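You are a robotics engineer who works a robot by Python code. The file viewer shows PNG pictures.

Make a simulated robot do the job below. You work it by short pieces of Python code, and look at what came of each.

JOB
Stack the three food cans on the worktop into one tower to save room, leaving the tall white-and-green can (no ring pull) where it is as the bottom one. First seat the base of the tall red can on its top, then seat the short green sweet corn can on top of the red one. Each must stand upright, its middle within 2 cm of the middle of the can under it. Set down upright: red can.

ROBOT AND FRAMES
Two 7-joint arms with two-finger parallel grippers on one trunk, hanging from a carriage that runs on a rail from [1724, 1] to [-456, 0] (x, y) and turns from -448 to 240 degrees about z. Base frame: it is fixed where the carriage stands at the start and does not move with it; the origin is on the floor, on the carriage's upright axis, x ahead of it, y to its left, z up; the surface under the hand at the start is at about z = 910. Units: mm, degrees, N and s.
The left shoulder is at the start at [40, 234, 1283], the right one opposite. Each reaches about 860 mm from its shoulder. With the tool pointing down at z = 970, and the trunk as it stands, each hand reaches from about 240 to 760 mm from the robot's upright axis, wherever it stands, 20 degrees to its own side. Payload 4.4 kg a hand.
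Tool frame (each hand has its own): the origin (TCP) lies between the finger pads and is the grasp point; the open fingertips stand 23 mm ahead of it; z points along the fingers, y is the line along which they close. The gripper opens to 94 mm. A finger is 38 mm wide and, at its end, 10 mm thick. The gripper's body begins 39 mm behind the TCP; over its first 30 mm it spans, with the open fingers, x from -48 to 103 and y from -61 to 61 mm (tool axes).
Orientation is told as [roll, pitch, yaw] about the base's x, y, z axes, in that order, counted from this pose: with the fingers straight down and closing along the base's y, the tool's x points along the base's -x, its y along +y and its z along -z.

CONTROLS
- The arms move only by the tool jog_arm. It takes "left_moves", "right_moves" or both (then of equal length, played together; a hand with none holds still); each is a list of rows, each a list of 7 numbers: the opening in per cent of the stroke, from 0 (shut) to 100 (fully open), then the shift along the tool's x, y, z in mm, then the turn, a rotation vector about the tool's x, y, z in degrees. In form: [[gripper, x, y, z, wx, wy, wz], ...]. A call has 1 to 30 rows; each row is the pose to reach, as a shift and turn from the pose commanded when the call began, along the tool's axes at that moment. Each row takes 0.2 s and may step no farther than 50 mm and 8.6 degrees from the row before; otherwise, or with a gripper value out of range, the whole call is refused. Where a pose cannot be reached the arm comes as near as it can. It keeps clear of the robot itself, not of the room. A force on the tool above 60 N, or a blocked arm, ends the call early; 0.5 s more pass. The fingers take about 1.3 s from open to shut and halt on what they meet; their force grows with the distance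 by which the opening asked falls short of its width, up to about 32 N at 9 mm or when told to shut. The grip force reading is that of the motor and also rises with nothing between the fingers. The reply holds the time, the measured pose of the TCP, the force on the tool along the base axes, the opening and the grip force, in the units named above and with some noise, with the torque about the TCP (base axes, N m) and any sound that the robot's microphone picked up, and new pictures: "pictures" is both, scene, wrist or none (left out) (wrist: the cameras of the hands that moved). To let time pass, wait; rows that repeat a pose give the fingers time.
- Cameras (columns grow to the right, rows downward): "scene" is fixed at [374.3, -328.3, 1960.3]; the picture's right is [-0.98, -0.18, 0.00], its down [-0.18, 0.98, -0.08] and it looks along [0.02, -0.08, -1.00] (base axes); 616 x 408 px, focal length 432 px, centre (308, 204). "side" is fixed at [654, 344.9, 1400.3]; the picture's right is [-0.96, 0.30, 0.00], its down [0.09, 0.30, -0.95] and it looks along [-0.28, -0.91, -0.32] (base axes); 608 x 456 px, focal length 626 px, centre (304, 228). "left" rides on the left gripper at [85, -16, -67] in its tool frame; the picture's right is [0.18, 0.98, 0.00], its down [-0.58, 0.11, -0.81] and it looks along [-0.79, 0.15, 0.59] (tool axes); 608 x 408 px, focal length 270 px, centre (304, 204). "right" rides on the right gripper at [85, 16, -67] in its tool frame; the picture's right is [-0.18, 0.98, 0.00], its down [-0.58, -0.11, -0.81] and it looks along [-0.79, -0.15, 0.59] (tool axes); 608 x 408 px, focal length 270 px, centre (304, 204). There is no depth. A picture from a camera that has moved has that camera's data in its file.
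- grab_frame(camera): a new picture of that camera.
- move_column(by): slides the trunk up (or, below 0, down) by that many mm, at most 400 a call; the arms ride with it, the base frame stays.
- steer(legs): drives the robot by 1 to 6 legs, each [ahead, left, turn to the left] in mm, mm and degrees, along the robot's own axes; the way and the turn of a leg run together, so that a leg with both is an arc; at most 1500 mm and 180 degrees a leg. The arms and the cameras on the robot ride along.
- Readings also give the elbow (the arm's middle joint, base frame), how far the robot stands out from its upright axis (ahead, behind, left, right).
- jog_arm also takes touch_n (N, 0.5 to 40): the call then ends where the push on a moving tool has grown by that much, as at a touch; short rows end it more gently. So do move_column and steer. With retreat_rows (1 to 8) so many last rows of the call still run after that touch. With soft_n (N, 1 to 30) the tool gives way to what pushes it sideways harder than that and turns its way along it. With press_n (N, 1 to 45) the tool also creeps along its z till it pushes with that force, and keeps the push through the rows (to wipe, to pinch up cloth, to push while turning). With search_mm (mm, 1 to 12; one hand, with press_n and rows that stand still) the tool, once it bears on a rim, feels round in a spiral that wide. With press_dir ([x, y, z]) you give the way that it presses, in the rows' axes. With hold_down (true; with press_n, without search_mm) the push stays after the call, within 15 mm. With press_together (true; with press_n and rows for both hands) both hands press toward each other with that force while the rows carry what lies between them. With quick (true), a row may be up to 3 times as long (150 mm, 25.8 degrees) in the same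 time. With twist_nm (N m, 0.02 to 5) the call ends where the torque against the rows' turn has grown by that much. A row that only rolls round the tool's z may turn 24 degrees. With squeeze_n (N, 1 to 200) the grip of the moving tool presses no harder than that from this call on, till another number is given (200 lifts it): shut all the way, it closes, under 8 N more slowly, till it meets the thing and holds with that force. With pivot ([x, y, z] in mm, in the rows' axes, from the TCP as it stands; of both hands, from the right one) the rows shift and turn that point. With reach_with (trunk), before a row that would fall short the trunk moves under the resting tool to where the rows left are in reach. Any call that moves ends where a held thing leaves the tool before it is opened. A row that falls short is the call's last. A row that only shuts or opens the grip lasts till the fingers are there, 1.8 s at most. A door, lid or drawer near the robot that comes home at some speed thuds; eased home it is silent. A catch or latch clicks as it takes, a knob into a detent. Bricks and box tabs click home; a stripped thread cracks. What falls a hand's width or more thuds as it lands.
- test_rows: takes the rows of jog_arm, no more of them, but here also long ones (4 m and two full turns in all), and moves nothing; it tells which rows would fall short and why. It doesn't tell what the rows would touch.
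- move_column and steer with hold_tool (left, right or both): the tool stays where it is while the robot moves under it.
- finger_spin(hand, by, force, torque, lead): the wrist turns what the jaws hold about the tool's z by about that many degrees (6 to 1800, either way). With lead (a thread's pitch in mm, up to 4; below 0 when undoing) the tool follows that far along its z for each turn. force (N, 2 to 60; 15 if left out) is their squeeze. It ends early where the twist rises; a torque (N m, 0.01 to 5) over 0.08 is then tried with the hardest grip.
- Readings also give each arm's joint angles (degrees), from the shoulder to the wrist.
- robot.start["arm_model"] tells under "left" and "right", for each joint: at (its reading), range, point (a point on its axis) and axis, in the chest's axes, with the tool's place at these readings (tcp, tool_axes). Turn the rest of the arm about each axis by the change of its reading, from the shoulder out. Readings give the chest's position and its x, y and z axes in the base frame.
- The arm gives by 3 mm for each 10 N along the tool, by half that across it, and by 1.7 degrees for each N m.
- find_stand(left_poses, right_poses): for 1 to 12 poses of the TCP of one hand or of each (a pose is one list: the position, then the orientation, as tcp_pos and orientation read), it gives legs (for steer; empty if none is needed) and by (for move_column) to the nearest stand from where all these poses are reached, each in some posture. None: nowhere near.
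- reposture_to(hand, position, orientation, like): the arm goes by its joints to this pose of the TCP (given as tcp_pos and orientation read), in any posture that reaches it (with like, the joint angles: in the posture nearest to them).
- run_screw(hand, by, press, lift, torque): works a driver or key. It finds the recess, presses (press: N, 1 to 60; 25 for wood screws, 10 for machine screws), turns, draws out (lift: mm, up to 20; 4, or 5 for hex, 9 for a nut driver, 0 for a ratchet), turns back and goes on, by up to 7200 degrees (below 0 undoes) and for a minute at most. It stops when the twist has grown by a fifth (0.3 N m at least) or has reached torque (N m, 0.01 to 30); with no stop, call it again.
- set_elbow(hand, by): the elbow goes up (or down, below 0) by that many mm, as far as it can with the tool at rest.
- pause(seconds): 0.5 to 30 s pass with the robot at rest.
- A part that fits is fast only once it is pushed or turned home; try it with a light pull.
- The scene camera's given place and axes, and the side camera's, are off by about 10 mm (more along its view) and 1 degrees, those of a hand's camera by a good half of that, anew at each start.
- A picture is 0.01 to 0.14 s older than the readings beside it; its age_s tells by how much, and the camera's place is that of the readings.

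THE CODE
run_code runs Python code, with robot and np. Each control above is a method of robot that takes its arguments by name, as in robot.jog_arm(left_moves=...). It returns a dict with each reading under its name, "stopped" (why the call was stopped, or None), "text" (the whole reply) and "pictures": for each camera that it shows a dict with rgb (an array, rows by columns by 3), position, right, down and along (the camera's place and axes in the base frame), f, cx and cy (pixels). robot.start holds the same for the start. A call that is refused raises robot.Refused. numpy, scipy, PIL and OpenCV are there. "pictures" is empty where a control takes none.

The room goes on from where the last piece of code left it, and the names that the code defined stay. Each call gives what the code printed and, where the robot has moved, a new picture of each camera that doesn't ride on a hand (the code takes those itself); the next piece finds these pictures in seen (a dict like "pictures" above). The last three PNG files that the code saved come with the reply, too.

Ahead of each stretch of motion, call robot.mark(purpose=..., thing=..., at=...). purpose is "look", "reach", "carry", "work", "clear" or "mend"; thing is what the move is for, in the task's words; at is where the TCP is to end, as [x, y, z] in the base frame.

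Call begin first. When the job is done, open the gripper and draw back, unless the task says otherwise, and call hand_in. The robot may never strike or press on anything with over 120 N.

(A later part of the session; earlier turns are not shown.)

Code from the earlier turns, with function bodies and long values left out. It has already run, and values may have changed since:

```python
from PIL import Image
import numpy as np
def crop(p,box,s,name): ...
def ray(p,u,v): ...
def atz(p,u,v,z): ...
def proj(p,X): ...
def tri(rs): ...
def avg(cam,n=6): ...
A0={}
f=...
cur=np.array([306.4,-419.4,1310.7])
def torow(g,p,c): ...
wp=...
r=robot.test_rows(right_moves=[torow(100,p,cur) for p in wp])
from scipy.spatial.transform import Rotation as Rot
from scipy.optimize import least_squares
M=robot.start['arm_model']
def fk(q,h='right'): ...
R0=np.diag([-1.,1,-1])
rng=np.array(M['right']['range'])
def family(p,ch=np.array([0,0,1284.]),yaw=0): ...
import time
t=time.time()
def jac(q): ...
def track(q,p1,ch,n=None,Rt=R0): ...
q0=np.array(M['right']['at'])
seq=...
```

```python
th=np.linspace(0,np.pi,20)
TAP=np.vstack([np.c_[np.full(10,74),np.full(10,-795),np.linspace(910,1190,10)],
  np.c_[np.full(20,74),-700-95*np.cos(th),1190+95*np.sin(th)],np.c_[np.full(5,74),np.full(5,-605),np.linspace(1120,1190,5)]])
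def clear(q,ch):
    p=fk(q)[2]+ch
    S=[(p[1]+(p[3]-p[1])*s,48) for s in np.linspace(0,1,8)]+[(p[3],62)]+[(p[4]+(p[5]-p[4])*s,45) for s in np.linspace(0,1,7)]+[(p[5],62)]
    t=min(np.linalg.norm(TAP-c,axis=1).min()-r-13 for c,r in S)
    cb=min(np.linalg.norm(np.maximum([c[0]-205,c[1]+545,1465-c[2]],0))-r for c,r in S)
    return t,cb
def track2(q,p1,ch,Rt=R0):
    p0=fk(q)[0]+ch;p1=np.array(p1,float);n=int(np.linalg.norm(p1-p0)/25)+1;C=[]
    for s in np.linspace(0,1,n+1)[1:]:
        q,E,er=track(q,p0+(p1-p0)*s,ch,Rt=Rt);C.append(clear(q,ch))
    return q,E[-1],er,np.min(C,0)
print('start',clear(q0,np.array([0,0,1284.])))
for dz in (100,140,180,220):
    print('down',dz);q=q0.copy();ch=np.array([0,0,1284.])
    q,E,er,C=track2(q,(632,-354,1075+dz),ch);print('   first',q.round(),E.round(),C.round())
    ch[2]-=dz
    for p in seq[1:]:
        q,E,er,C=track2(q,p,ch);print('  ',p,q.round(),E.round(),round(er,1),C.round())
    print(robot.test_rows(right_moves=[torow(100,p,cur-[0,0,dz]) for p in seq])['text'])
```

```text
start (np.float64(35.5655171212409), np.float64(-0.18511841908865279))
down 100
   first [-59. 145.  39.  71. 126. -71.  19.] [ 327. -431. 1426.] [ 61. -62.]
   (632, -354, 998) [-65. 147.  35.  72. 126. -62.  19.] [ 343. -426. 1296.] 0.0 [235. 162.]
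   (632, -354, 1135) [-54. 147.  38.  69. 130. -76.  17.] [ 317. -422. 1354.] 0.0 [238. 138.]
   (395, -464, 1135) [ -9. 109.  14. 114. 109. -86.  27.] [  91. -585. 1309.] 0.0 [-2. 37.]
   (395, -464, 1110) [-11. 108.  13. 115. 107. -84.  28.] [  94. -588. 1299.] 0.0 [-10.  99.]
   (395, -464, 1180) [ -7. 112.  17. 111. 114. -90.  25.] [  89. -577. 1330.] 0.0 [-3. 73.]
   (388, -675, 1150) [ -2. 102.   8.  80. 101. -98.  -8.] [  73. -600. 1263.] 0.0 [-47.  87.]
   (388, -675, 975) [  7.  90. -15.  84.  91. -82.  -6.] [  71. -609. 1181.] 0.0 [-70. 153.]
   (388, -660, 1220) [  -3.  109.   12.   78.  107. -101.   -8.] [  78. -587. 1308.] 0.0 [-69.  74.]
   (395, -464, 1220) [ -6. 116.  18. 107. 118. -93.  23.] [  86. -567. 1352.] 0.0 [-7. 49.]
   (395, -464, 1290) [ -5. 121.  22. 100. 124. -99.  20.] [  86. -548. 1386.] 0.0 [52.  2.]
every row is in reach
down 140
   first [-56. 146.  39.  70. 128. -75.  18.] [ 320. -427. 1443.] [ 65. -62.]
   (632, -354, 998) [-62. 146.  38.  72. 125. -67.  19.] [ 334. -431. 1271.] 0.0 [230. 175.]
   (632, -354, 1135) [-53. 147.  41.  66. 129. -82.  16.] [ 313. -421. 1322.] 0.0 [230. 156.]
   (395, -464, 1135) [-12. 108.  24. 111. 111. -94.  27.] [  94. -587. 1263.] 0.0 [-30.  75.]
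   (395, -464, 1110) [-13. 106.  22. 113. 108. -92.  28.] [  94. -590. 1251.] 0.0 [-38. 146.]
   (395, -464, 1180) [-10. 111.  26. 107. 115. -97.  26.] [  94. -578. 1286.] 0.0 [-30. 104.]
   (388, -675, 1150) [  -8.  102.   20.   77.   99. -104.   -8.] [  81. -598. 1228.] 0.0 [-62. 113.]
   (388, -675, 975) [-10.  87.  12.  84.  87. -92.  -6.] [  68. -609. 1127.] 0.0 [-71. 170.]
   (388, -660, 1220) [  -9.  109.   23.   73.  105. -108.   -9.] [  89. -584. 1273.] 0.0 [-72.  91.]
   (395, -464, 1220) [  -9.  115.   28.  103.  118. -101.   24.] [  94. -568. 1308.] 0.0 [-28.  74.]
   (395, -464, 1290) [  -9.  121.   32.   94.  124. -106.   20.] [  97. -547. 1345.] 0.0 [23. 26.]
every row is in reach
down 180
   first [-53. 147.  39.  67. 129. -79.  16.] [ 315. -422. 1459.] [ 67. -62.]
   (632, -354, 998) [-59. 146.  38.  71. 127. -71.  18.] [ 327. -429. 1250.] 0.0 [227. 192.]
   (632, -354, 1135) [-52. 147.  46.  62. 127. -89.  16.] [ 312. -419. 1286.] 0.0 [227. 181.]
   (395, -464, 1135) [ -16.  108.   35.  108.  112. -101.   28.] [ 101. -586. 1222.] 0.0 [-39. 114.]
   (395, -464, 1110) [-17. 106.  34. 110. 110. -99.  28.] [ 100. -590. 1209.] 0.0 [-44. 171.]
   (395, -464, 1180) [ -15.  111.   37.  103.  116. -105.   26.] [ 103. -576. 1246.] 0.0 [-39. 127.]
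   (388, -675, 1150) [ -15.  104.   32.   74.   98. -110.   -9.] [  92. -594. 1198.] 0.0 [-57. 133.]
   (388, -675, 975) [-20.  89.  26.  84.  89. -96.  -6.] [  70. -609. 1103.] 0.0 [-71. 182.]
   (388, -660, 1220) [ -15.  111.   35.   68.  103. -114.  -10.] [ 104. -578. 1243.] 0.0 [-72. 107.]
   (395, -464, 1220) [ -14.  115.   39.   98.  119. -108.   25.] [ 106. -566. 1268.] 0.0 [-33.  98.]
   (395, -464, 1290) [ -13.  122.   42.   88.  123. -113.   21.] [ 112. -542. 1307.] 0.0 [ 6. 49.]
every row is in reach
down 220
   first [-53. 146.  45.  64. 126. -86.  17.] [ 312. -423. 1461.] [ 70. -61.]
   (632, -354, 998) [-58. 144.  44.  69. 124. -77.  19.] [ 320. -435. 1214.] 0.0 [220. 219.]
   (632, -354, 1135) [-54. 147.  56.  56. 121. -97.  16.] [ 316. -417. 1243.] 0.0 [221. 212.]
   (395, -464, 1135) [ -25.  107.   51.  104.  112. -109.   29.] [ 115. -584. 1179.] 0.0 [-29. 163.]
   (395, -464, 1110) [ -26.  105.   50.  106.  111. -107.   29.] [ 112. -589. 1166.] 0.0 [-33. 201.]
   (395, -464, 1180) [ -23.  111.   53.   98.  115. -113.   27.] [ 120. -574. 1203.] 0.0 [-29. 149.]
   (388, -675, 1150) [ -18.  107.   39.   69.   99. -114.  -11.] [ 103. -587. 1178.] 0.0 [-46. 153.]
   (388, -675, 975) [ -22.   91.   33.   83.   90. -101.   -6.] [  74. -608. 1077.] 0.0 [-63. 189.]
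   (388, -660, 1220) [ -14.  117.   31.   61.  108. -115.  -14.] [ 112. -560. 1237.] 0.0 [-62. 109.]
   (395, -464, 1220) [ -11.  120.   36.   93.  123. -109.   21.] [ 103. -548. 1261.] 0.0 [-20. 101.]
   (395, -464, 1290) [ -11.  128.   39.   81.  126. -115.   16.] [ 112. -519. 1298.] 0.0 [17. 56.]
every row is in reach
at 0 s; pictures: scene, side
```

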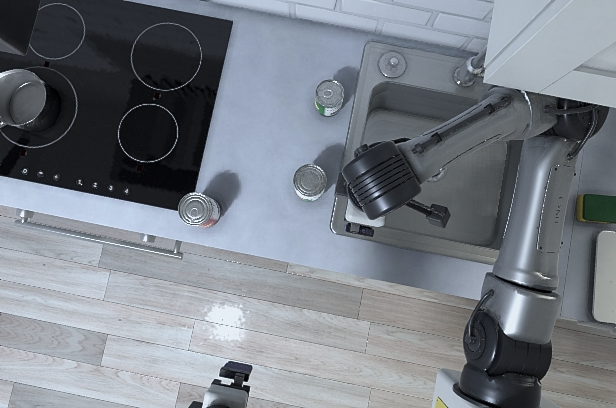

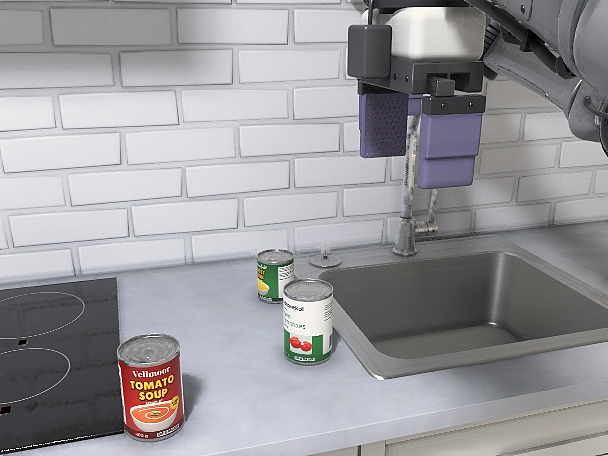

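```python
def ik_q2(p,ch,q2,seed,Rt=R0):
    idx=[0,2,3,4,5,6]
    def full(x):
        q=np.zeros(7);q[idx]=x;q[1]=q2;return q
    def res(x):
        a,R,_=fk(full(x));return np.r_[a+ch-p,200*Rot.from_matrix(R@Rt.T).as_rotvec()]
    s=least_squares(res,np.clip(np.array(seed,float)[idx],rng[idx,0]+1,rng[idx,1]-1),bounds=(rng[idx,0],rng[idx,1]),max_nfev=80)
    return full(s.x),np.sqrt(2*s.cost)
def jpath(qa,qb,ch,n=15):
    C=[];T=[];A=[]
    for s in np.linspace(0,1,n):
        q=qa+(qb-qa)*s;C.append(clear(q,ch));p,R,_=fk(q);T.append(p+ch);A.append(np.degrees(np.arccos(-R[2,2])))
    return np.min(C,0).round(),np.array(T),max(A)
ch=np.array([0,0,1284.])
print('first paths')
for via in ([(632,-354,1110)],[(380,-405,1200),(500,-380,1130),(632,-354,1110)],[(330,-410,1200),(450,-380,1130),(632,-354,1110)],[(400,-340,1200),(500,-330,1130),(632,-354,1110)]):
    q=q0.copy()
    for p in via:
        q,E,er,C=track2(q,p,ch);print('  ',p,q.round(),E.round(),C.round())
    print()
for z in (1110,1200,1280):
  for q2 in (140,144):
    qb,e=ik_q2(np.array([632,-354,z]),ch,q2,[-59,145,39,71,126,-71,19]);c,T,a=jpath(q0,qb,ch);print('joint',z,qb.round(),round(e,1),c,round(a,1))
for dz in (160,200,240):
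    ch=np.array([0,0,1284.-dz]);print('down',dz)
    for p in [(632,-354,998),(632,-354,1140),(395,-464,1140),(395,-464,1110),(395,-464,1180),(388,-675,1080),(388,-675,975),(388,-675,1225),(395,-464,1225),(395,-464,1290)]:
        q,e=ik_q2(np.array(p),ch,140,[-30,140,10,90,130,-60,10]);print('  ',p,q.round(),round(e,1),(fk(q)[2][3]+ch).round(),np.round(clear(q,ch)))
```

```text
first paths
   (632, -354, 1110) [-65. 145.  39.  72. 124. -65.  20.] [ 339. -433. 1395.] [ 57. -54.]

   (380, -405, 1200) [-17. 110.  19. 124. 107. -80.  39.] [ 109. -582. 1408.] [39. -5.]
   (500, -380, 1130) [-47. 129.  30. 104. 112. -63.  33.] [ 238. -517. 1432.] [104. -33.]
   (632, -354, 1110) [-66. 145.  40.  72. 123. -65.  20.] [ 339. -435. 1392.] [207.  12.]

   (330, -410, 1200) [ -0.  96.  12. 131. 102. -95.  43.] [  71. -606. 1328.] [-3. 16.]
   (450, -380, 1130) [-40. 123.  26. 114. 107. -63.  39.] [ 201. -541. 1430.] [ 41. -27.]
   (632, -354, 1110) [-66. 145.  40.  72. 122. -66.  20.] [ 339. -435. 1392.] [174. -22.]

   (400, -340, 1200) [-27. 123.  26. 125. 112. -70.  46.] [ 163. -542. 1461.] [ 53. -57.]
   (500, -330, 1130) [-48. 134.  32. 107. 112. -60.  40.] [ 261. -493. 1444.] [174. -49.]
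   (632, -354, 1110) [-66. 145.  40.  72. 122. -65.  20.] [ 339. -435. 1392.] [228.  33.]

joint 1110 [-66. 140.  45.  77. 116. -65.  24.] 14.0 [ 36. -48.] 2.4
joint 1110 [-66. 144.  41.  72. 121. -66.  21.] 1.1 [ 36. -56.] 3.0
code8:13: RuntimeWarning: invalid value encountered in arccos
  q=qa+(qb-qa)*s;C.append(clear(q,ch));p,R,_=fk(q);T.append(p+ch);A.append(np.degrees(np.arccos(-R[2,2])))
joint 1200 [-65. 140.  57.  70. 113. -82.  23.] 0.0 [ 36. -52.] 3.1
joint 1200 [-59. 144.  43.  70. 123. -76.  20.] 0.0 [ 36. -59.] 2.7
joint 1280 [-66. 140.  71.  65. 108. -96.  23.] 0.0 [ 36. -55.] 6.2
joint 1280 [-56. 144.  51.  65. 121. -87.  19.] 0.0 [ 36. -60.] 2.6
down 160
   (632, -354, 998) [-66. 140.  52.  73. 115. -75.  23.] 3.5 [ 324. -456. 1229.] [211. 217.]
   (632, -354, 1140) [-66. 140.  76.  64. 106. -99.  23.] 2.1 [ 323. -452. 1241.] [213. 207.]
   (395, -464, 1140) [ -3. 140.  -8. 109. 137. -67.   7.] 0.0 [  85. -478. 1406.] [140.  27.]
   (395, -464, 1110) [ -5. 140. -10. 111. 136. -62.   7.] 0.0 [  96. -479. 1403.] [138.  28.]
   (395, -464, 1180) [ -1. 140.  -5. 105. 138. -74.   6.] 0.0 [  75. -477. 1409.] [142.  26.]
   (388, -675, 1080) [-19. 140. -34.  81. 158. -61. -37.] 0.0 [ 155. -488. 1376.] [129.  44.]
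   (388, -675, 975) [-32. 140. -35.  86. 164. -45. -39.] 11.1 [ 206. -489. 1345.] [138.  70.]
   (388, -675, 1225) [-11. 140. -24.  67. 150. -84. -33.] 0.0 [ 122. -485. 1392.] [131.  11.]
   (395, -464, 1225) [  0. 140.  -1. 100. 139. -82.   6.] 0.0 [  69. -476. 1411.] [145.  26.]
   (395, -464, 1290) [  0. 140.   6.  91. 140. -93.   5.] 0.0 [  70. -473. 1413.] [149.  21.]
down 200
   (632, -354, 998) [-65. 140.  57.  70. 113. -82.  23.] 0.0 [ 323. -455. 1196.] [211. 246.]
   (632, -354, 1140) [ -66.  140.   83.   62.  102. -104.   23.] 9.5 [ 322. -451. 1205.] [212. 238.]
   (395, -464, 1140) [ -1. 140.  -5. 105. 138. -74.   6.] 0.0 [  75. -477. 1369.] [115.  56.]
   (395, -464, 1110) [ -2. 140.  -8. 108. 137. -69.   6.] 0.0 [  82. -478. 1367.] [114.  57.]
   (395, -464, 1180) [  0. 140.  -2. 101. 139. -81.   6.] 0.0 [  69. -476. 1370.] [118.  55.]
   (388, -675, 1080) [-16. 140. -32.  78. 155. -67. -35.] 0.0 [ 140. -488. 1343.] [104.  73.]
   (388, -675, 975) [-27. 140. -35.  84. 164. -51. -40.] 2.2 [ 187. -489. 1318.] [114.  95.]
   (388, -675, 1225) [-12. 140. -20.  60. 148. -91. -33.] 0.0 [ 125. -483. 1352.] [108.  38.]
   (395, -464, 1225) [  1. 140.   3.  95. 140. -88.   5.] 0.0 [  68. -474. 1372.] [120.  49.]
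   (395, -464, 1290) [  -1.  140.   11.   85.  140. -100.    5.] 0.0 [  78. -471. 1374.] [124.  35.]
down 240
   (632, -354, 998) [-64. 140.  62.  68. 112. -87.  23.] 0.0 [ 321. -454. 1163.] [210. 274.]
   (632, -354, 1140) [ -66.  140.   90.   61.   99. -109.   23.] 20.2 [ 321. -451. 1169.] [212. 270.]
   (395, -464, 1140) [  0. 140.  -2. 101. 139. -81.   6.] 0.0 [  69. -476. 1330.] [95. 89.]
   (395, -464, 1110) [ -0. 140.  -5. 104. 139. -76.   6.] 0.0 [  73. -477. 1329.] [93. 90.]
   (395, -464, 1180) [  1. 140.   2.  96. 140. -88.   5.] 0.0 [  68. -474. 1332.] [97. 84.]
   (388, -675, 1080) [-13. 140. -29.  75. 153. -73. -33.] 0.0 [ 129. -487. 1308.] [ 84. 106.]
   (388, -675, 975) [-22. 140. -35.  82. 161. -57. -38.] 0.0 [ 167. -489. 1290.] [ 92. 122.]
   (388, -675, 1225) [-14. 140. -15.  52. 147. -99. -34.] 0.0 [ 136. -481. 1310.] [91. 67.]
   (395, -464, 1225) [ -0. 140.   7.  89. 140. -95.   5.] 0.0 [  73. -472. 1333.] [100.  70.]
   (395, -464, 1290) [  -4.  140.   17.   77.  139. -107.    5.] 0.0 [  90. -468. 1334.] [104.  51.]
at 0 s; pictures: none, as the robot has not moved
```

```python
def Rz(a): return Rot.from_euler('z',a,degrees=True).as_matrix()
def clearW(q,c,hd):
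    p=fk(q)[2]@Rz(hd).T+c
    S=[(p[1]+(p[3]-p[1])*s,48) for s in np.linspace(0,1,8)]+[(p[3],62)]+[(p[4]+(p[5]-p[4])*s,45) for s in np.linspace(0,1,7)]+[(p[5],62)]
    t=min(np.linalg.norm(TAP-x,axis=1).min()-r-13 for x,r in S)
    cb=min(np.linalg.norm(np.maximum([x[0]-205,x[1]+545,1465-x[2]],0))-r for x,r in S)
    return t,cb
def trackW(q,pw,c,hd):
    p1=Rz(hd).T@(np.array(pw,float)-c);p0=fk(q)[0];C=[]
    for s in np.linspace(0,1,int(np.linalg.norm(p1-p0)/25)+2)[1:]:
        q,E,er=track(q,p0+(p1-p0)*s,np.zeros(3));C.append(clearW(q,c,hd))
    return q,Rz(hd)@E[-1]+c,er,np.min(C,0)
for dz in (120,160):
    print('dz',dz);c=np.array([230,0,1284.-dz]);q=q0.copy()
    for p in [(632,-354,1075),(632,-354,998),(632,-354,1150)]:
        q,E,er,C=trackW(q,p,c,0);print('  ',p,q.round(),E.round(),round(er,1),C.round())
    print('   arc',np.min([clearW(q,c+[310*s,0,0],-62*s) for s in np.linspace(0,1,20)],0).round())
    c=c+[310,0,0];hd=-62;print('   tcp',(Rz(hd)@fk(q)[0]+c).round())
    for p in seq[3:]:
        q,E,er,C=trackW(q,p,c,hd);print('  ',p,q.round(),E.round(),round(er,1),C.round())
# finger corners in the right camera
p=A0['right'];T=np.array([306.7,-420,1309.])
im=Image.fromarray(p['rgb'].astype(np.uint8)).resize((1824,1224),Image.LANCZOS)
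from PIL import ImageDraw
dr=ImageDraw.Draw(im)
for sy in (-47,47):
    pts=[proj(p,T+R0@np.array([x,sy,z])) for x,z in [(19,-25),(19,23),(-19,23),(-19,-25)]]
    dr.line([tuple(a*3) for a in pts],fill=(255,0,0))
im.crop((250,250,1800,950)).save('f.png')
```

```text
dz 120
   (632, -354, 1075) [-27. 121.  25. 124. 111. -71.  44.] [ 388. -549. 1332.] 0.0 [144. 139.]
   (632, -354, 998) [-37. 121.  23. 125. 101. -61.  48.] [ 416. -548. 1310.] 0.0 [263. 172.]
   (632, -354, 1150) [-20. 122.  29. 119. 119. -80.  40.] [ 369. -543. 1354.] 0.0 [248. 135.]
   arc [121.  50.]
   tcp [ 416. -521. 1150.]
   (395, -464, 1135) [-12. 115.  25. 131. 116. -82.  48.] [  88. -357. 1328.] 0.0 [193. 121.]
   (395, -464, 1110) [-14. 115.  23. 133. 113. -80.  49.] [  88. -363. 1319.] 0.0 [184. 156.]
   (395, -464, 1180) [ -8. 118.  28. 128. 122. -87.  45.] [  90. -346. 1344.] 0.0 [192. 130.]
   (388, -675, 1150) [-36. 128.  31.  87. 121. -81.  17.] [ 179. -425. 1346.] 0.0 [157.  80.]
   (388, -675, 975) [-53. 126.  28.  92. 113. -61.  21.] [ 189. -462. 1284.] 0.0 [123.  93.]
   (388, -660, 1220) [-30. 130.  33.  85. 124. -89.  16.] [ 180. -408. 1370.] 0.0 [125.  50.]
   (395, -464, 1220) [ -6. 120.  30. 124. 127. -91.  43.] [  95. -337. 1360.] 0.0 [189.  53.]
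   (395, -464, 1290) [ -4. 125.  34. 115. 134. -97.  40.] [ 108. -322. 1389.] 0.0 [241. 106.]
dz 160
   (632, -354, 1075) [-23. 122.  27. 122. 115. -76.  42.] [ 376. -546. 1305.] 0.0 [143. 161.]
   (632, -354, 998) [-31. 121.  23. 125. 106. -66.  46.] [ 400. -549. 1283.] 0.0 [246. 180.]
   (632, -354, 1150) [-17. 124.  30. 116. 123. -84.  38.] [ 361. -536. 1329.] 0.0 [236. 145.]
   arc [114.  76.]
   tcp [ 416. -521. 1150.]
   (395, -464, 1135) [ -8. 117.  27. 128. 122. -86.  46.] [  90. -347. 1303.] 0.0 [193. 136.]
   (395, -464, 1110) [-10. 116.  26. 130. 119. -84.  47.] [  88. -353. 1294.] 0.0 [185. 170.]
   (395, -464, 1180) [ -6. 120.  30. 124. 127. -90.  43.] [  95. -336. 1321.] 0.0 [194. 140.]
   (388, -675, 1150) [-34. 130.  32.  84. 123. -86.  15.] [ 185. -419. 1320.] 0.0 [155.  98.]
   (388, -675, 975) [-48. 126.  28.  92. 115. -66.  20.] [ 183. -452. 1260.] 0.0 [120. 111.]
   (388, -660, 1220) [-29. 133.  34.  80. 126. -93.  14.] [ 190. -403. 1344.] 0.0 [121.  68.]
   (395, -464, 1220) [ -4. 123.  32. 119. 131. -94.  41.] [ 101. -327. 1337.] 0.0 [187.  68.]
   (395, -464, 1290) [  -3.  128.   36.  109.  137. -101.   37.] [ 118. -313. 1366.] 0.0 [241. 114.]
at 0 s; pictures: f.png
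```

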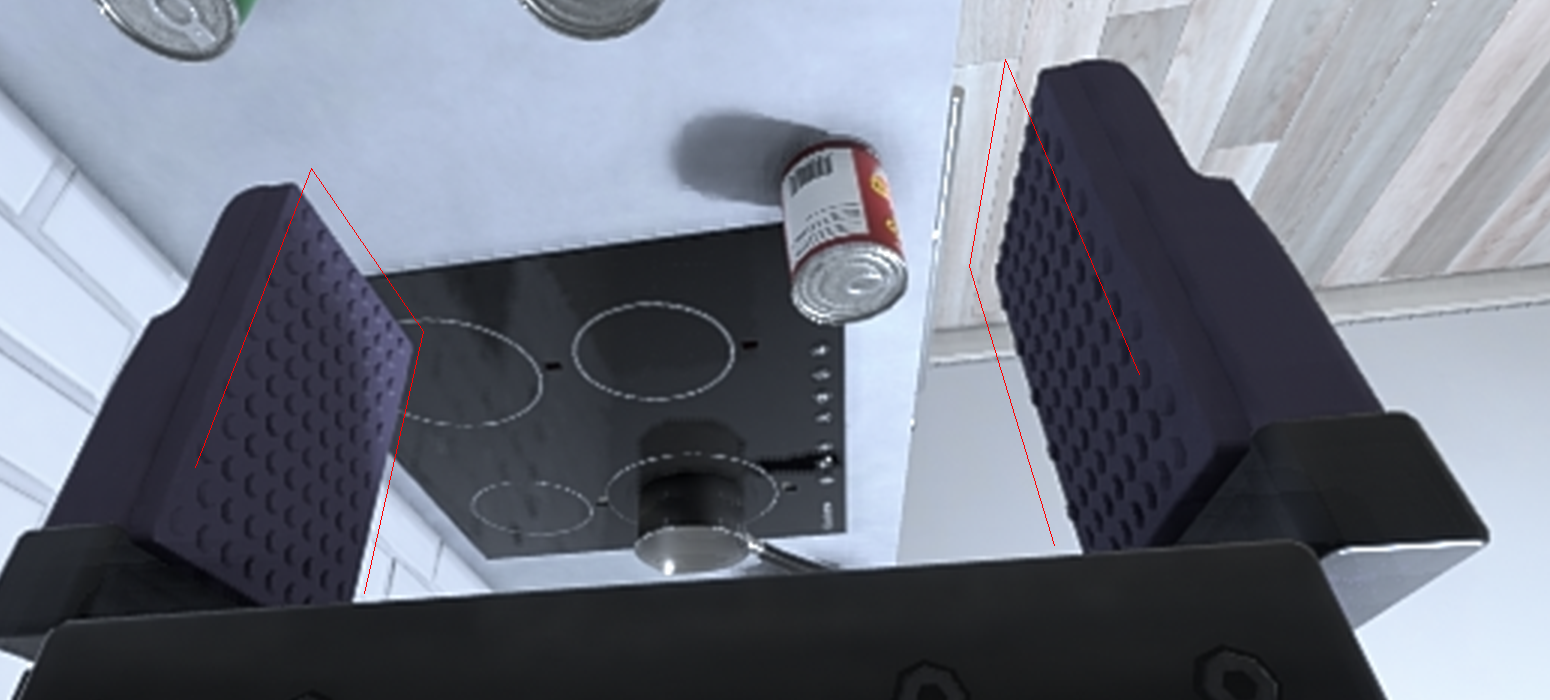

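```python
robot.mark(purpose='reach',thing='tall red can',at=[632,-354,998])
r=robot.steer(legs=[[230,0,0]]);print(r['text'])
A1={c:avg(c,4)[0] for c in ('right','scene','side')};r1=r
crop(A1['right'],(0,0,608,408),2,'a1.png')
ok=r['stopped'] is None and r['right_elbow'][0]>260
if ok:
    r=robot.move_column(by=-140);print(r['text']);r2=r
    A2={c:avg(c,4)[0] for c in ('right','scene','side')}
    crop(A2['right'],(0,0,608,408),2,'a2.png')
```

```text
clock: 2.0
left_tcp_pos: [668.9, -73.0, 1316.5]
left_orientation: [0.0, 0.1, -0.1]
left_force: [0.1, 1.0, -0.3]
left_wrist_torque: [-0.01, 0.03, -0.02]
left_width: 94.0
left_gripper_force: 0.0
left_joint angles: [101.0, 4.1, -71.1, 89.3, -78.6, 109.5, -91.0]
left_elbow: [632.5, 232.2, 1361.2]
right_tcp_pos: [531.4, -421.2, 1311.4]
right_orientation: [0.0, 0.0, 0.0]
right_force: [-0.2, -0.4, -0.5]
right_wrist_torque: [0.01, 0.01, 0.02]
right_width: 94.1
right_gripper_force: 0.1
right_joint angles: [10.1, 100.7, 19.3, 126.1, 116.8, -106.6, 40.9]
right_elbow: [277.6, -600.4, 1366.8]
trunk travel left (down, up): [-500.0, 270.0]
robot x, y, heading: [226.2, 0.9, -0.1]
stands out: [499.0, 94.0, 304.0, 678.0]
chest position: [227.7, 0.5, 1282.6]
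chest axes: [[1.0, -0.0024, 0.0002], [0.0024, 1.0, 0.0], [-0.0002, 0.0, 1.0]]
clock: 4.3
left_tcp_pos: [669.4, -74.5, 1178.6]
left_orientation: [0.0, 0.1, -0.1]
left_force: [-0.8, -0.3, 0.0]
left_wrist_torque: [-0.03, 0.01, -0.04]
left_width: 94.0
left_gripper_force: 0.1
left_joint angles: [101.1, 4.1, -71.1, 89.3, -78.6, 109.4, -91.0]
left_elbow: [632.2, 228.6, 1224.6]
right_tcp_pos: [532.2, -420.8, 1170.4]
right_orientation: [-0.1, 0.0, 0.0]
right_force: [-0.9, 0.0, 0.3]
right_wrist_torque: [0.02, -0.02, -0.02]
right_width: 94.1
right_gripper_force: 0.0
right_joint angles: [10.0, 100.8, 19.5, 126.0, 116.9, -106.6, 40.9]
right_elbow: [283.1, -600.2, 1228.1]
trunk travel left (down, up): [-360.0, 410.0]
robot x, y, heading: [225.8, -0.7, -0.2]
stands out: [499.0, 94.0, 304.0, 678.0]
chest position: [226.5, 0.6, 1143.0]
chest axes: [[1.0, -0.0024, 0.0001], [0.0024, 1.0, -0.0001], [-0.0001, 0.0001, 1.0]]
at 4 s; pictures: scene, side, a1.png, a2.png
```

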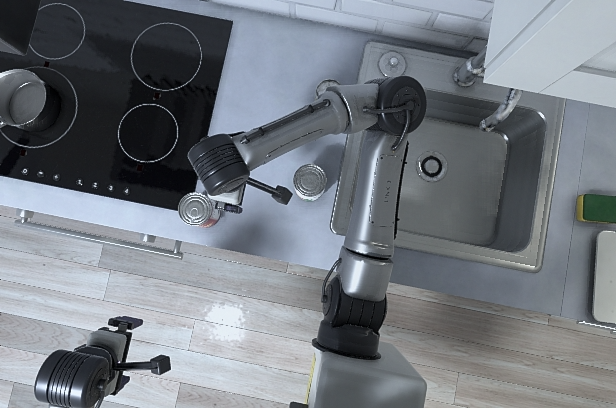

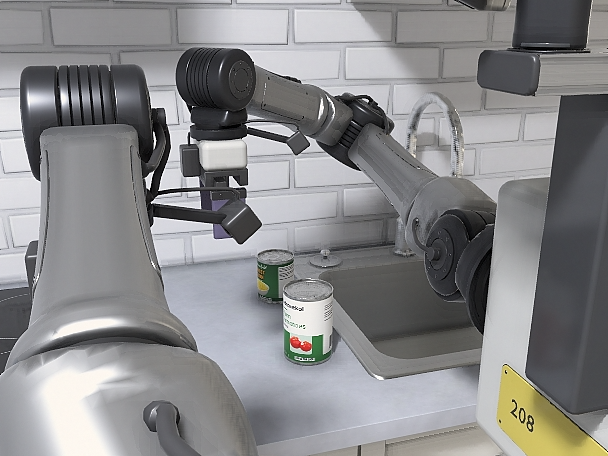

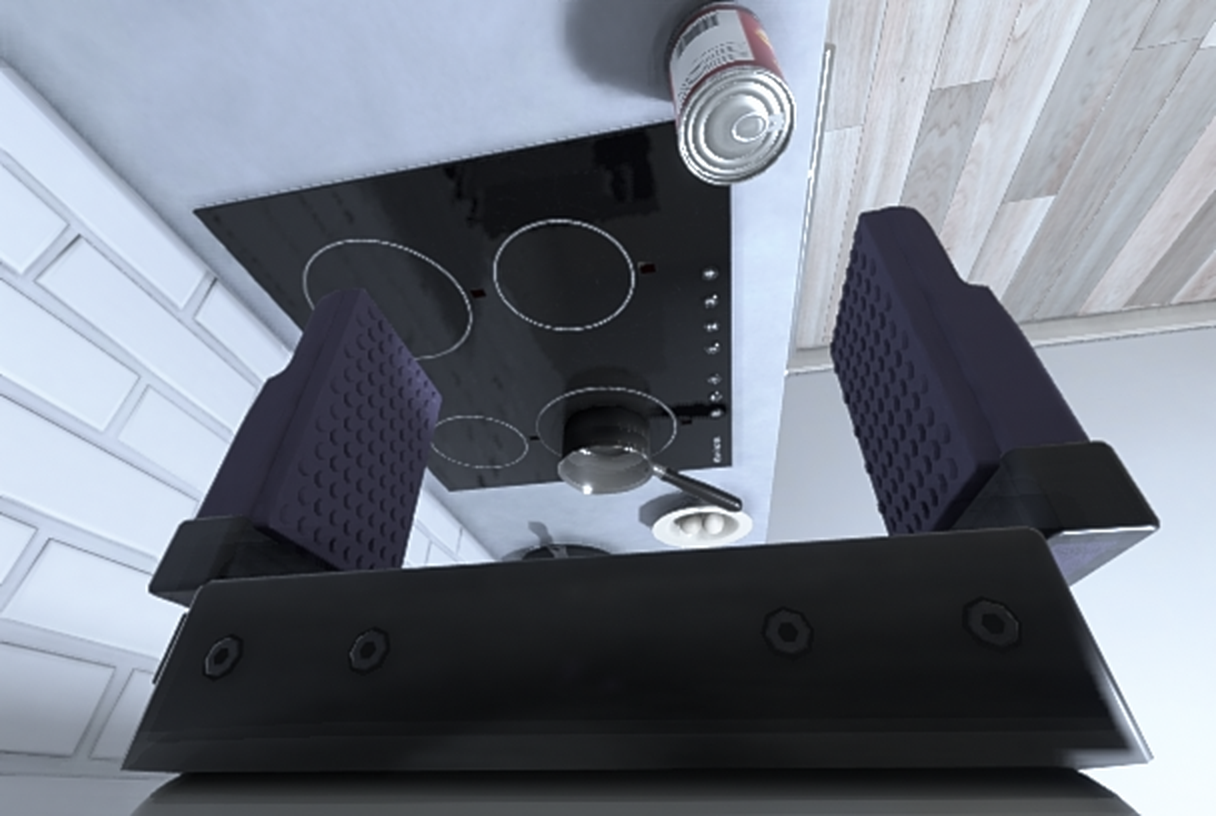

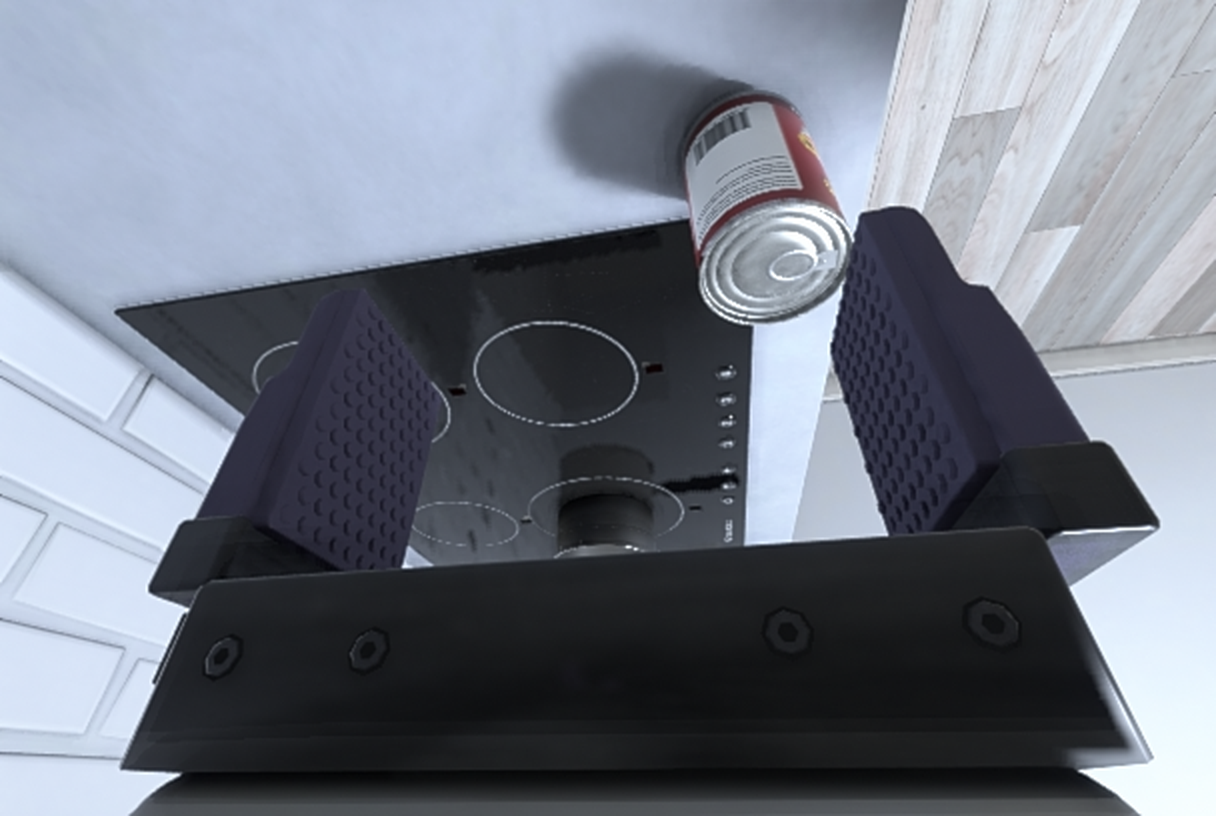

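```python
print('spout',tri([ray(A2['scene'],486,125),ray(A2['side'],457,176)]))
def circ(c,r,n=72):
    t=np.linspace(0,2*np.pi,n,endpoint=False);return np.c_[c[0]+r*np.cos(t),c[1]+r*np.sin(t),np.full(n,c[2])]
def tile(p,c,r,h=None,size=500,draw=True,pts=None):
    uv=proj(p,circ(c,r));m=uv.mean(0);w=int(np.ceil(max(np.ptp(uv,axis=0))*0.68))
    x0,y0=int(round(m[0]))-w,int(round(m[1]))-w;s=size/(2*w)
    im=Image.fromarray(np.clip(p['rgb'],0,255).astype(np.uint8)).crop((x0,y0,x0+2*w,y0+2*w)).resize((size,size),Image.BICUBIC)
    d=ImageDraw.Draw(im)
    if draw:
        for a in uv[::2]:
            x,y=(a-[x0,y0])*s;d.ellipse([x-1.2,y-1.2,x+1.2,y+1.2],fill=(255,0,0))
    if pts is not None:
        for a in pts:
            x,y=(a-[x0,y0])*s;d.ellipse([x-1.2,y-1.2,x+1.2,y+1.2],fill=(0,255,0))
    d.text((3,3),f'{x0},{y0} x{s:.3f}',fill=(255,255,0))
    return im
def sheet(ims,name,cols=3):
    s=ims[0].width;rows=(len(ims)+cols-1)//cols;S=Image.new('RGB',(s*cols,s*rows))
    for i,im in enumerate(ims):S.paste(im,(s*(i%cols),s*(i//cols)))
    S.save(name)
C={'red':[632,-356,1021],'white':[394,-469,1021],'corn':[387,-683,996]};RR={'red':37.5,'white':37.5,'corn':34}
sheet([tile(A0['right'],C['red'],37.5),tile(A1['right'],C['red'],37.5),tile(A2['right'],C['red'],37.5),tile(A0['right'],C['white'],37.5),tile(A0['right'],C['corn'],34),tile(A0['left'],C['red'],37.5)],'t1.png')
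sheet([tile(A0[c],C[k],RR[k]) for c in ('scene','side') for k in C],'t2.png')
for A in (A0,A1,A2):print(A['right']['position'],A['right']['along'],A['right']['right'])
```

```text
spout (array([  74.72319817, -610.02959652, 1137.21041409]), [np.float64(0.5109936887295474), np.float64(0.5109936887296589)])
[ 221.7 -404.  1376. ] [ 0.7928 -0.1489 -0.5911] [ 0.1836  0.983  -0.0014]
[ 447.6 -404.7 1376.9] [ 0.7929 -0.1492 -0.5908] [1.851e-01 9.827e-01 3.000e-04]
[ 446.9 -404.3 1238.2] [ 0.793  -0.1495 -0.5907] [ 1.849e-01  9.828e-01 -5.000e-04]
at 4 s; pictures: t1.png, t2.png
```

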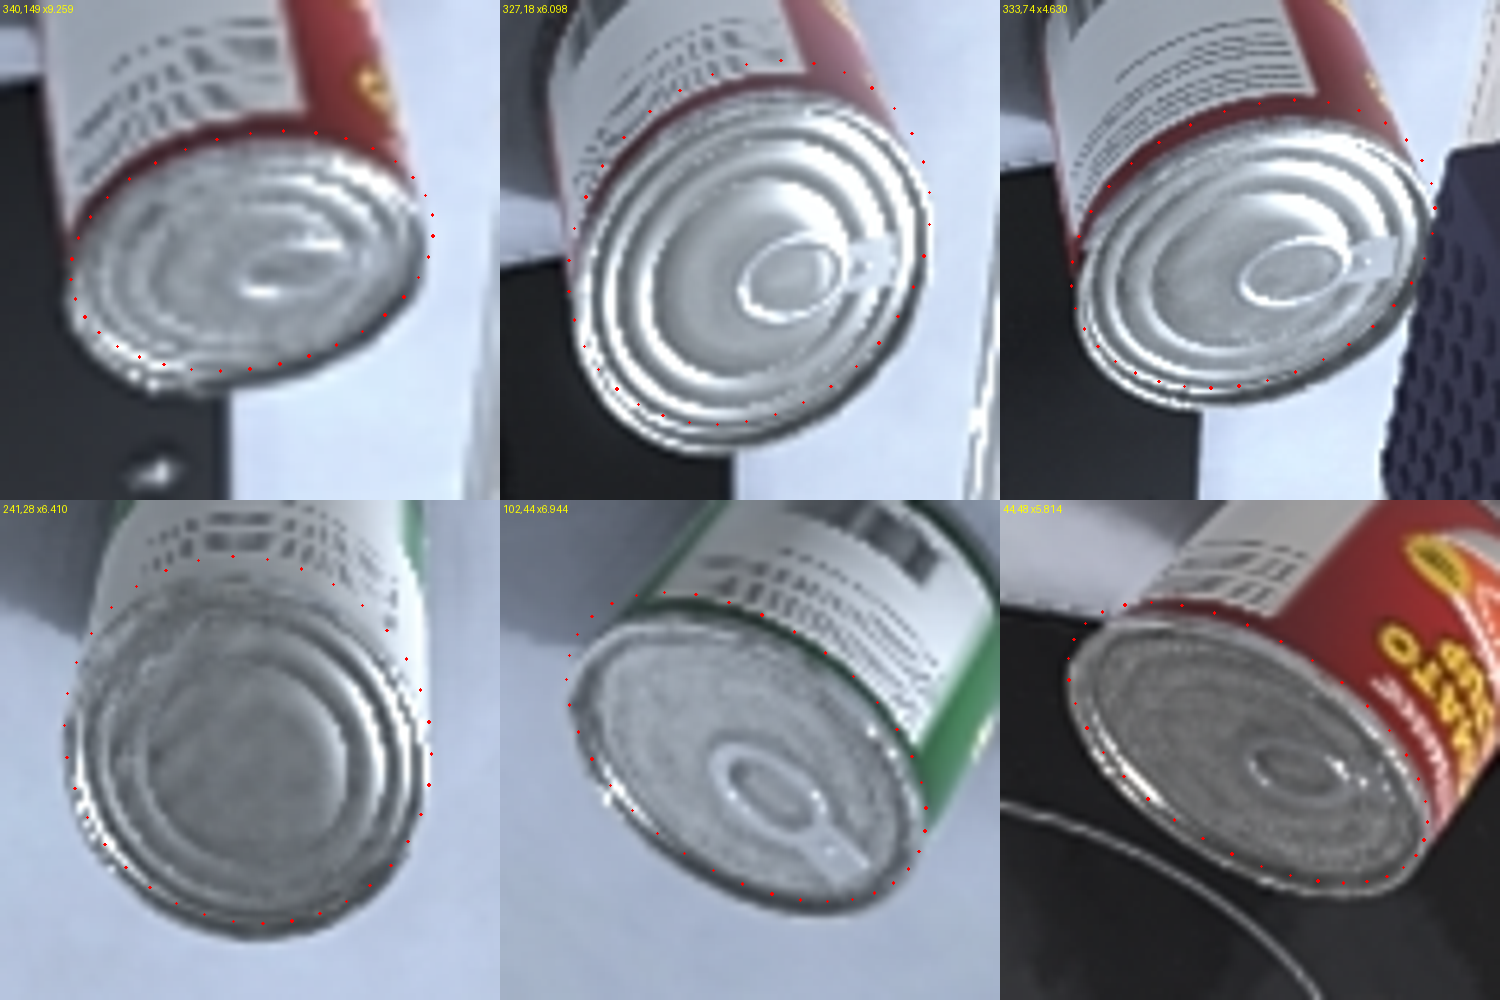

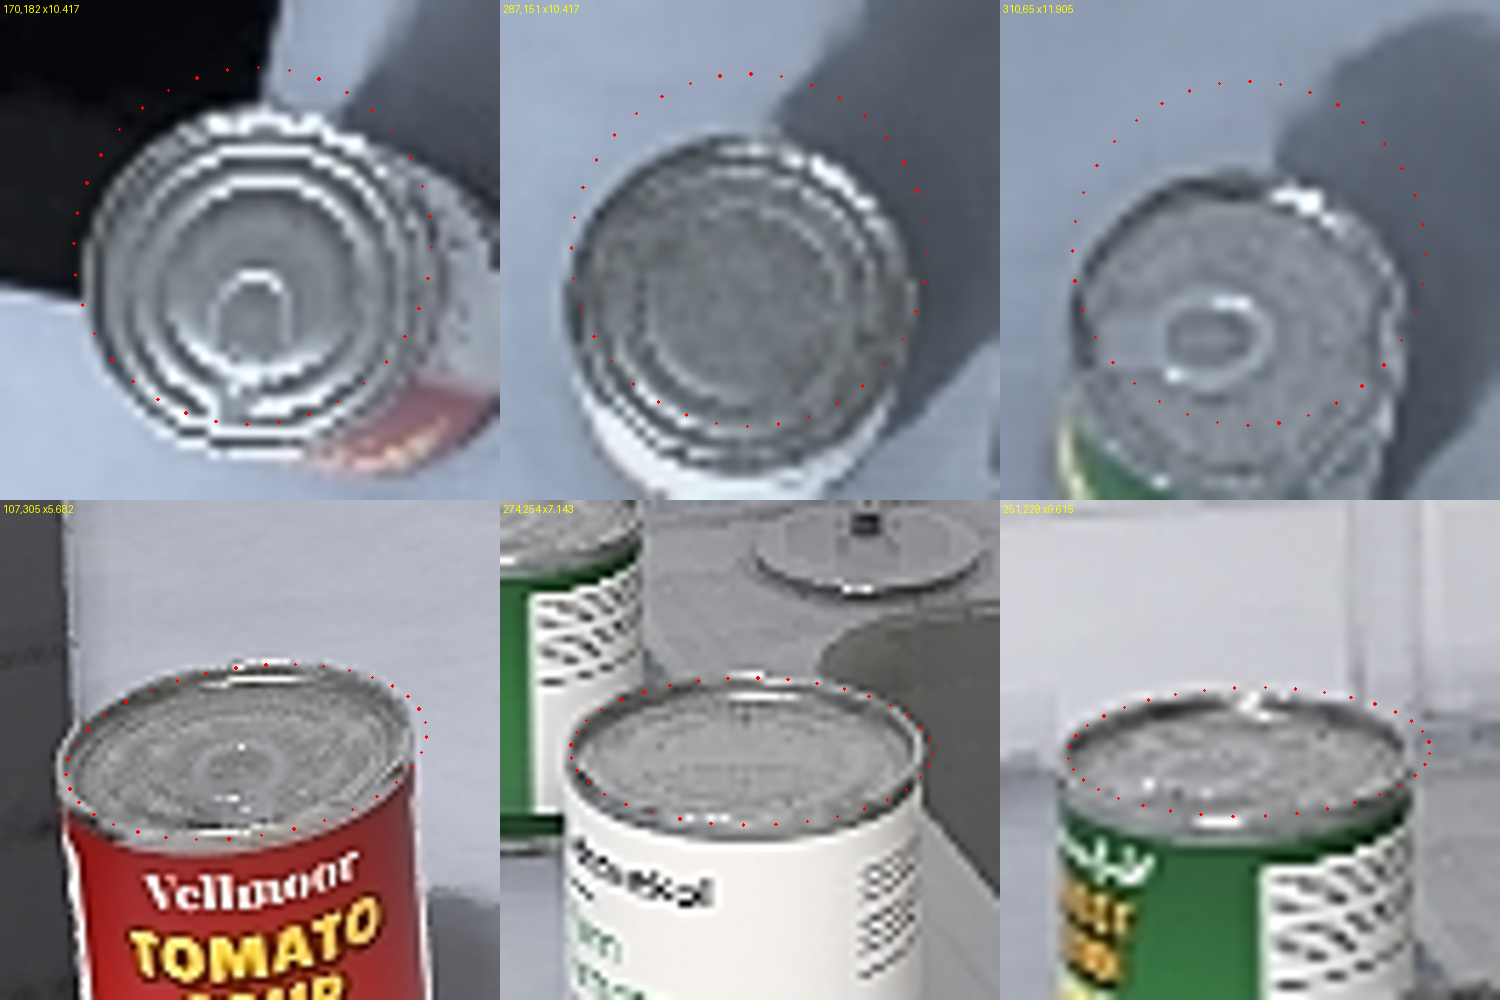

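```python
from scipy.ndimage import map_coordinates, gaussian_filter
def tp(pts,o,s,off): return (np.array(pts,float)-off)/s+o
PIC={'r0':('right',A0['right']),'r1':('right',A1['right']),'r2':('right',A2['right']),'l0':('left',A0['left']),'sc':('scene',A0['scene']),'si':('side',A0['side'])}
OBS=[]  # pic, object, kind, points
def add(pic,obj,o,s,off,out,near=None):
    OBS.append((pic,obj,'out',tp(out,o,s,off)))
    if near:OBS.append((pic,obj,'near',tp(near,o,s,off)))
add('r0','red',(340,149),9.259,(0,0),[(64,290),(80,345),(150,390),(210,394),(300,376),(370,340),(420,285),(428,245)],[(100,208),(170,156),(280,134),(370,155)])
add('r1','red',(327,18),6.098,(500,0),[(568,310),(585,385),(640,440),(710,457),(800,438),(870,385),(920,305),(933,235),(920,170)],[(590,215),(650,135),(720,97),(780,87),(850,103)])
add('r2','red',(333,74),4.630,(1000,0),[(1075,305),(1090,360),(1140,398),(1200,409),(1290,393),(1360,352),(1410,298),(1435,225)],[(1100,228),(1160,163),(1230,127),(1300,115),(1370,129)])
add('r0','white',(241,28),6.41,(0,500),[(64,750),(75,820),(120,885),(190,928),(262,941),(340,922),(400,865),(427,780)],[(130,612),(235,572),(340,605)])
add('r0','corn',(102,44),6.944,(500,500),[(568,700),(580,765),(630,835),(710,892),(810,916),(880,903),(920,860),(925,815)],[(680,611),(780,637),(870,700)])
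add('l0','red',(44,48),5.814,(1000,500),[(1066,680),(1085,745),(1150,815),(1250,875),(1340,897),(1400,887),(1432,835)],[(1180,611),(1280,635),(1370,705)])
add('sc','red',(170,182),10.417,(0,0),[(81,280),(130,155),(255,105),(130,405),(250,455),(350,135)],[(438,280),(385,405)])
add('sc','white',(287,151),10.417,(500,0),[(563,300),(615,182),(740,132),(865,182),(917,305)],[(740,482),(620,435)])
add('sc','corn',(310,65),11.905,(1000,0),[(1070,320),(1120,212),(1240,168),(1360,215),(1410,330)])
add('si','red',(107,305),5.682,(0,500),[(56,770),(100,715),(200,674),(300,662),(380,678),(416,725)],[(130,842),(220,852),(330,828)])
add('si','white',(274,254),7.143,(500,500),[(564,752),(620,700),(745,676),(870,698),(926,750)],[(640,826),(745,842),(860,822)])
add('si','corn',(251,229),9.615,(1000,500),[(1057,768),(1120,715),(1240,696),(1360,716),(1414,765)],[(1140,832),(1235,845),(1340,830)])
def ridge(p,c,r,w=4):
    g=gaussian_filter(p['rgb'].mean(2),0.6);uv=proj(p,circ(c,r,48));m=uv.mean(0);out=[]
    t=np.roll(uv,-1,0)-np.roll(uv,1,0);n=np.c_[t[:,1],-t[:,0]];n/=np.linalg.norm(n,axis=1)[:,None]
    s=np.arange(-w,w+.01,.1)
    for a,b in zip(uv,n):
        q=a+s[:,None]*b;v=map_coordinates(g,[q[:,1]-.5,q[:,0]-.5],order=3);i=v.argmax()
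        if 3<i<len(s)-4 and v[i]-max(v[0],v[-1])>12:out.append(q[i])
    return np.array(out)
for pic,(u,v,u2,v2) in {'r0':(301,200,328,200),'r1':(282,137.5,317,137.5),'r2':(278,187,318.5,187),'l0':(59,127,103,143),'sc':(148.5,133,178,133)}.items():
    p=PIC[pic][1];c=atz(p,u,v,915);rr=np.linalg.norm(atz(p,u2,v2,915)-c)
    pts=ridge(p,c,72,6)
    W=np.array([atz(p,*a,915) for a in pts]);s=least_squares(lambda x:np.hypot(W[:,0]-x[0],W[:,1]-x[1])-x[2],[c[0],c[1],72],loss='soft_l1').x
    pts=ridge(p,[s[0],s[1],915],s[2],2.5);print(pic,s.round(1),len(pts));OBS.append((pic,'ring','ring',pts))
OBJ0={'red':[634,-356,1021,37.5],'white':[396,-469,1021,37.5],'corn':[388,-683,996,34],'ring':[775,-515,915,72]}
SIG={'right':(0.55,4),'left':(0.55,4),'scene':(1,10),'side':(1,10)}
def fixcam(p,dc,dp=None):
    B=np.array([p['right'],p['down'],p['along']]).T
    B2=B@Rot.from_rotvec(np.radians(dc[:3])).as_matrix();pos=np.array(p['position'])+B@dc[3:]
    if dp is not None:
        pos=pos+dp[3:];B2=Rot.from_rotvec(np.radians(dp[:3])).as_matrix()@B2
    q=dict(p);q.update(position=pos,right=B2[:,0],down=B2[:,1],along=B2[:,2]);return q
def dcirc(p,pts,c,r):
    uv=proj(p,circ(c,r,180));d=pts[:,None]-uv[None];i=(d**2).sum(2).argmin(1)
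    t=uv[(i+1)%180]-uv[i-1];t/=np.linalg.norm(t,axis=1)[:,None];e=pts-uv[i]
    return e[:,0]*t[:,1]-e[:,1]*t[:,0]
EXTRA=[]
def bundle():
    cams=list(SIG);pics=[k for k in PIC if PIC[k][0] in('right','left')];objs=list(OBJ0)
    def unpack(x):
        dc={c:x[6*i:6*i+6] for i,c in enumerate(cams)};o=6*len(cams)
        dp={c:x[o+6*i:o+6*i+6] for i,c in enumerate(pics)};o+=6*len(pics)
        ob={c:x[o+4*i:o+4*i+4] for i,c in enumerate(objs)}
        return dc,dp,ob,{k:fixcam(v[1],dc[v[0]],dp.get(k)) for k,v in PIC.items()}
    def res(x):
        dc,dp,ob,PP=unpack(x);R=[]
        for c in cams:R+=[dc[c][:3]/SIG[c][0],dc[c][3:]/SIG[c][1]]
        for c in pics:R+=[dp[c][:3]/0.06,dp[c][3:]/0.8]
        for pic,obj,kind,pts in OBS:
            o=ob[obj];dz,dr,sg={'out':(-.8,0,.4),'near':(-3,-.5,.6),'ring':(0,0,.6),'base':(0,0,.6)}[kind]
            R.append(dcirc(PP[pic],pts,[o[0],o[1],(o[2]+dz) if kind!='base' else 911],o[3]+dr-(1 if kind=='base' else 0))/sg)
        R.append([(ob['ring'][2]-915)/3])
        for f in EXTRA:R.append(f(dc,dp,ob,PP))
        return np.concatenate(R)
    x0=np.r_[np.zeros(6*len(cams)+6*len(pics)),np.concatenate([OBJ0[o] for o in objs])]
    s=least_squares(res,x0,loss='soft_l1',f_scale=1.5,diff_step=None,x_scale='jac')
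    sd=np.sqrt(np.diag(np.linalg.inv(s.jac.T@s.jac)));dc,dp,ob,PP=unpack(s.x)
    o=6*len(cams)+6*len(pics)
    print('rms',np.sqrt(np.mean(s.fun**2)).round(2))
    for i,c in enumerate(cams):print(c,dc[c].round(2),sd[6*i:6*i+6].round(2))
    for i,c in enumerate(objs):print(c,ob[c].round(1),sd[o+4*i:o+4*i+4].round(1))
    return dc,dp,ob,PP
dc,dp,ob,PP=bundle()
p=PP['r2'];T2=np.array(A2['right']['position'])-np.array([-85,16,67])
im=Image.fromarray(p['rgb'].astype(np.uint8)).resize((1824,1224),Image.LANCZOS);dr=ImageDraw.Draw(im)
for sy in (-49,49):
    dr.line([tuple(proj(p,T2+R0@np.array([x,sy,z]))*3) for x,z in [(19,-25),(19,23),(-19,23),(-19,-25)]],fill=(255,0,0))
for z in (910,ob['red'][2]):
    for a in proj(p,circ([*ob['red'][:2],z],ob['red'][3]))*3:dr.ellipse([a[0]-1,a[1]-1,a[0]+1,a[1]+1],fill=(0,255,0))
im.crop((250,100,1800,950)).save('f.png')
```

```text
r0 [ 828.  -525.9   75. ] 48
r1 [ 827.3 -524.7   75.2] 48
r2 [ 827.8 -525.5   75.5] 48
l0 [ 822.  -529.3   74.5] 48
sc [ 809.6 -514.1   72.7] 48
rms 0.57
right [ 0.18  0.21  0.27 -0.56 -2.38  1.78] [0.15 0.21 0.21 2.97 2.74 2.84]
left [ 0.01  0.42 -0.18 -0.26 -1.96  0.47] [0.25 0.25 0.27 2.95 2.93 3.  ]
scene [  0.55   0.27  -0.72  -5.51  -0.96 -19.2 ] [0.34 0.31 0.25 5.55 5.73 4.44]
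side [-0.43 -0.24  0.03  2.08 -3.87 -6.42] [0.28 0.31 0.35 5.24 5.05 4.87]
red [ 637.  -354.9 1019.    38.5] [3.3 3.1 2.3 0.2]
white [ 397.5 -468.4 1017.7   38. ] [3.3 3.2 2.6 0.2]
corn [ 392.  -686.5  988.1   34.5] [3.7 4.  3.1 0.3]
ring [ 820.6 -521.6  916.1   74. ] [4.2 3.7 2.5 0.4]
at 4 s; pictures: f.png
```

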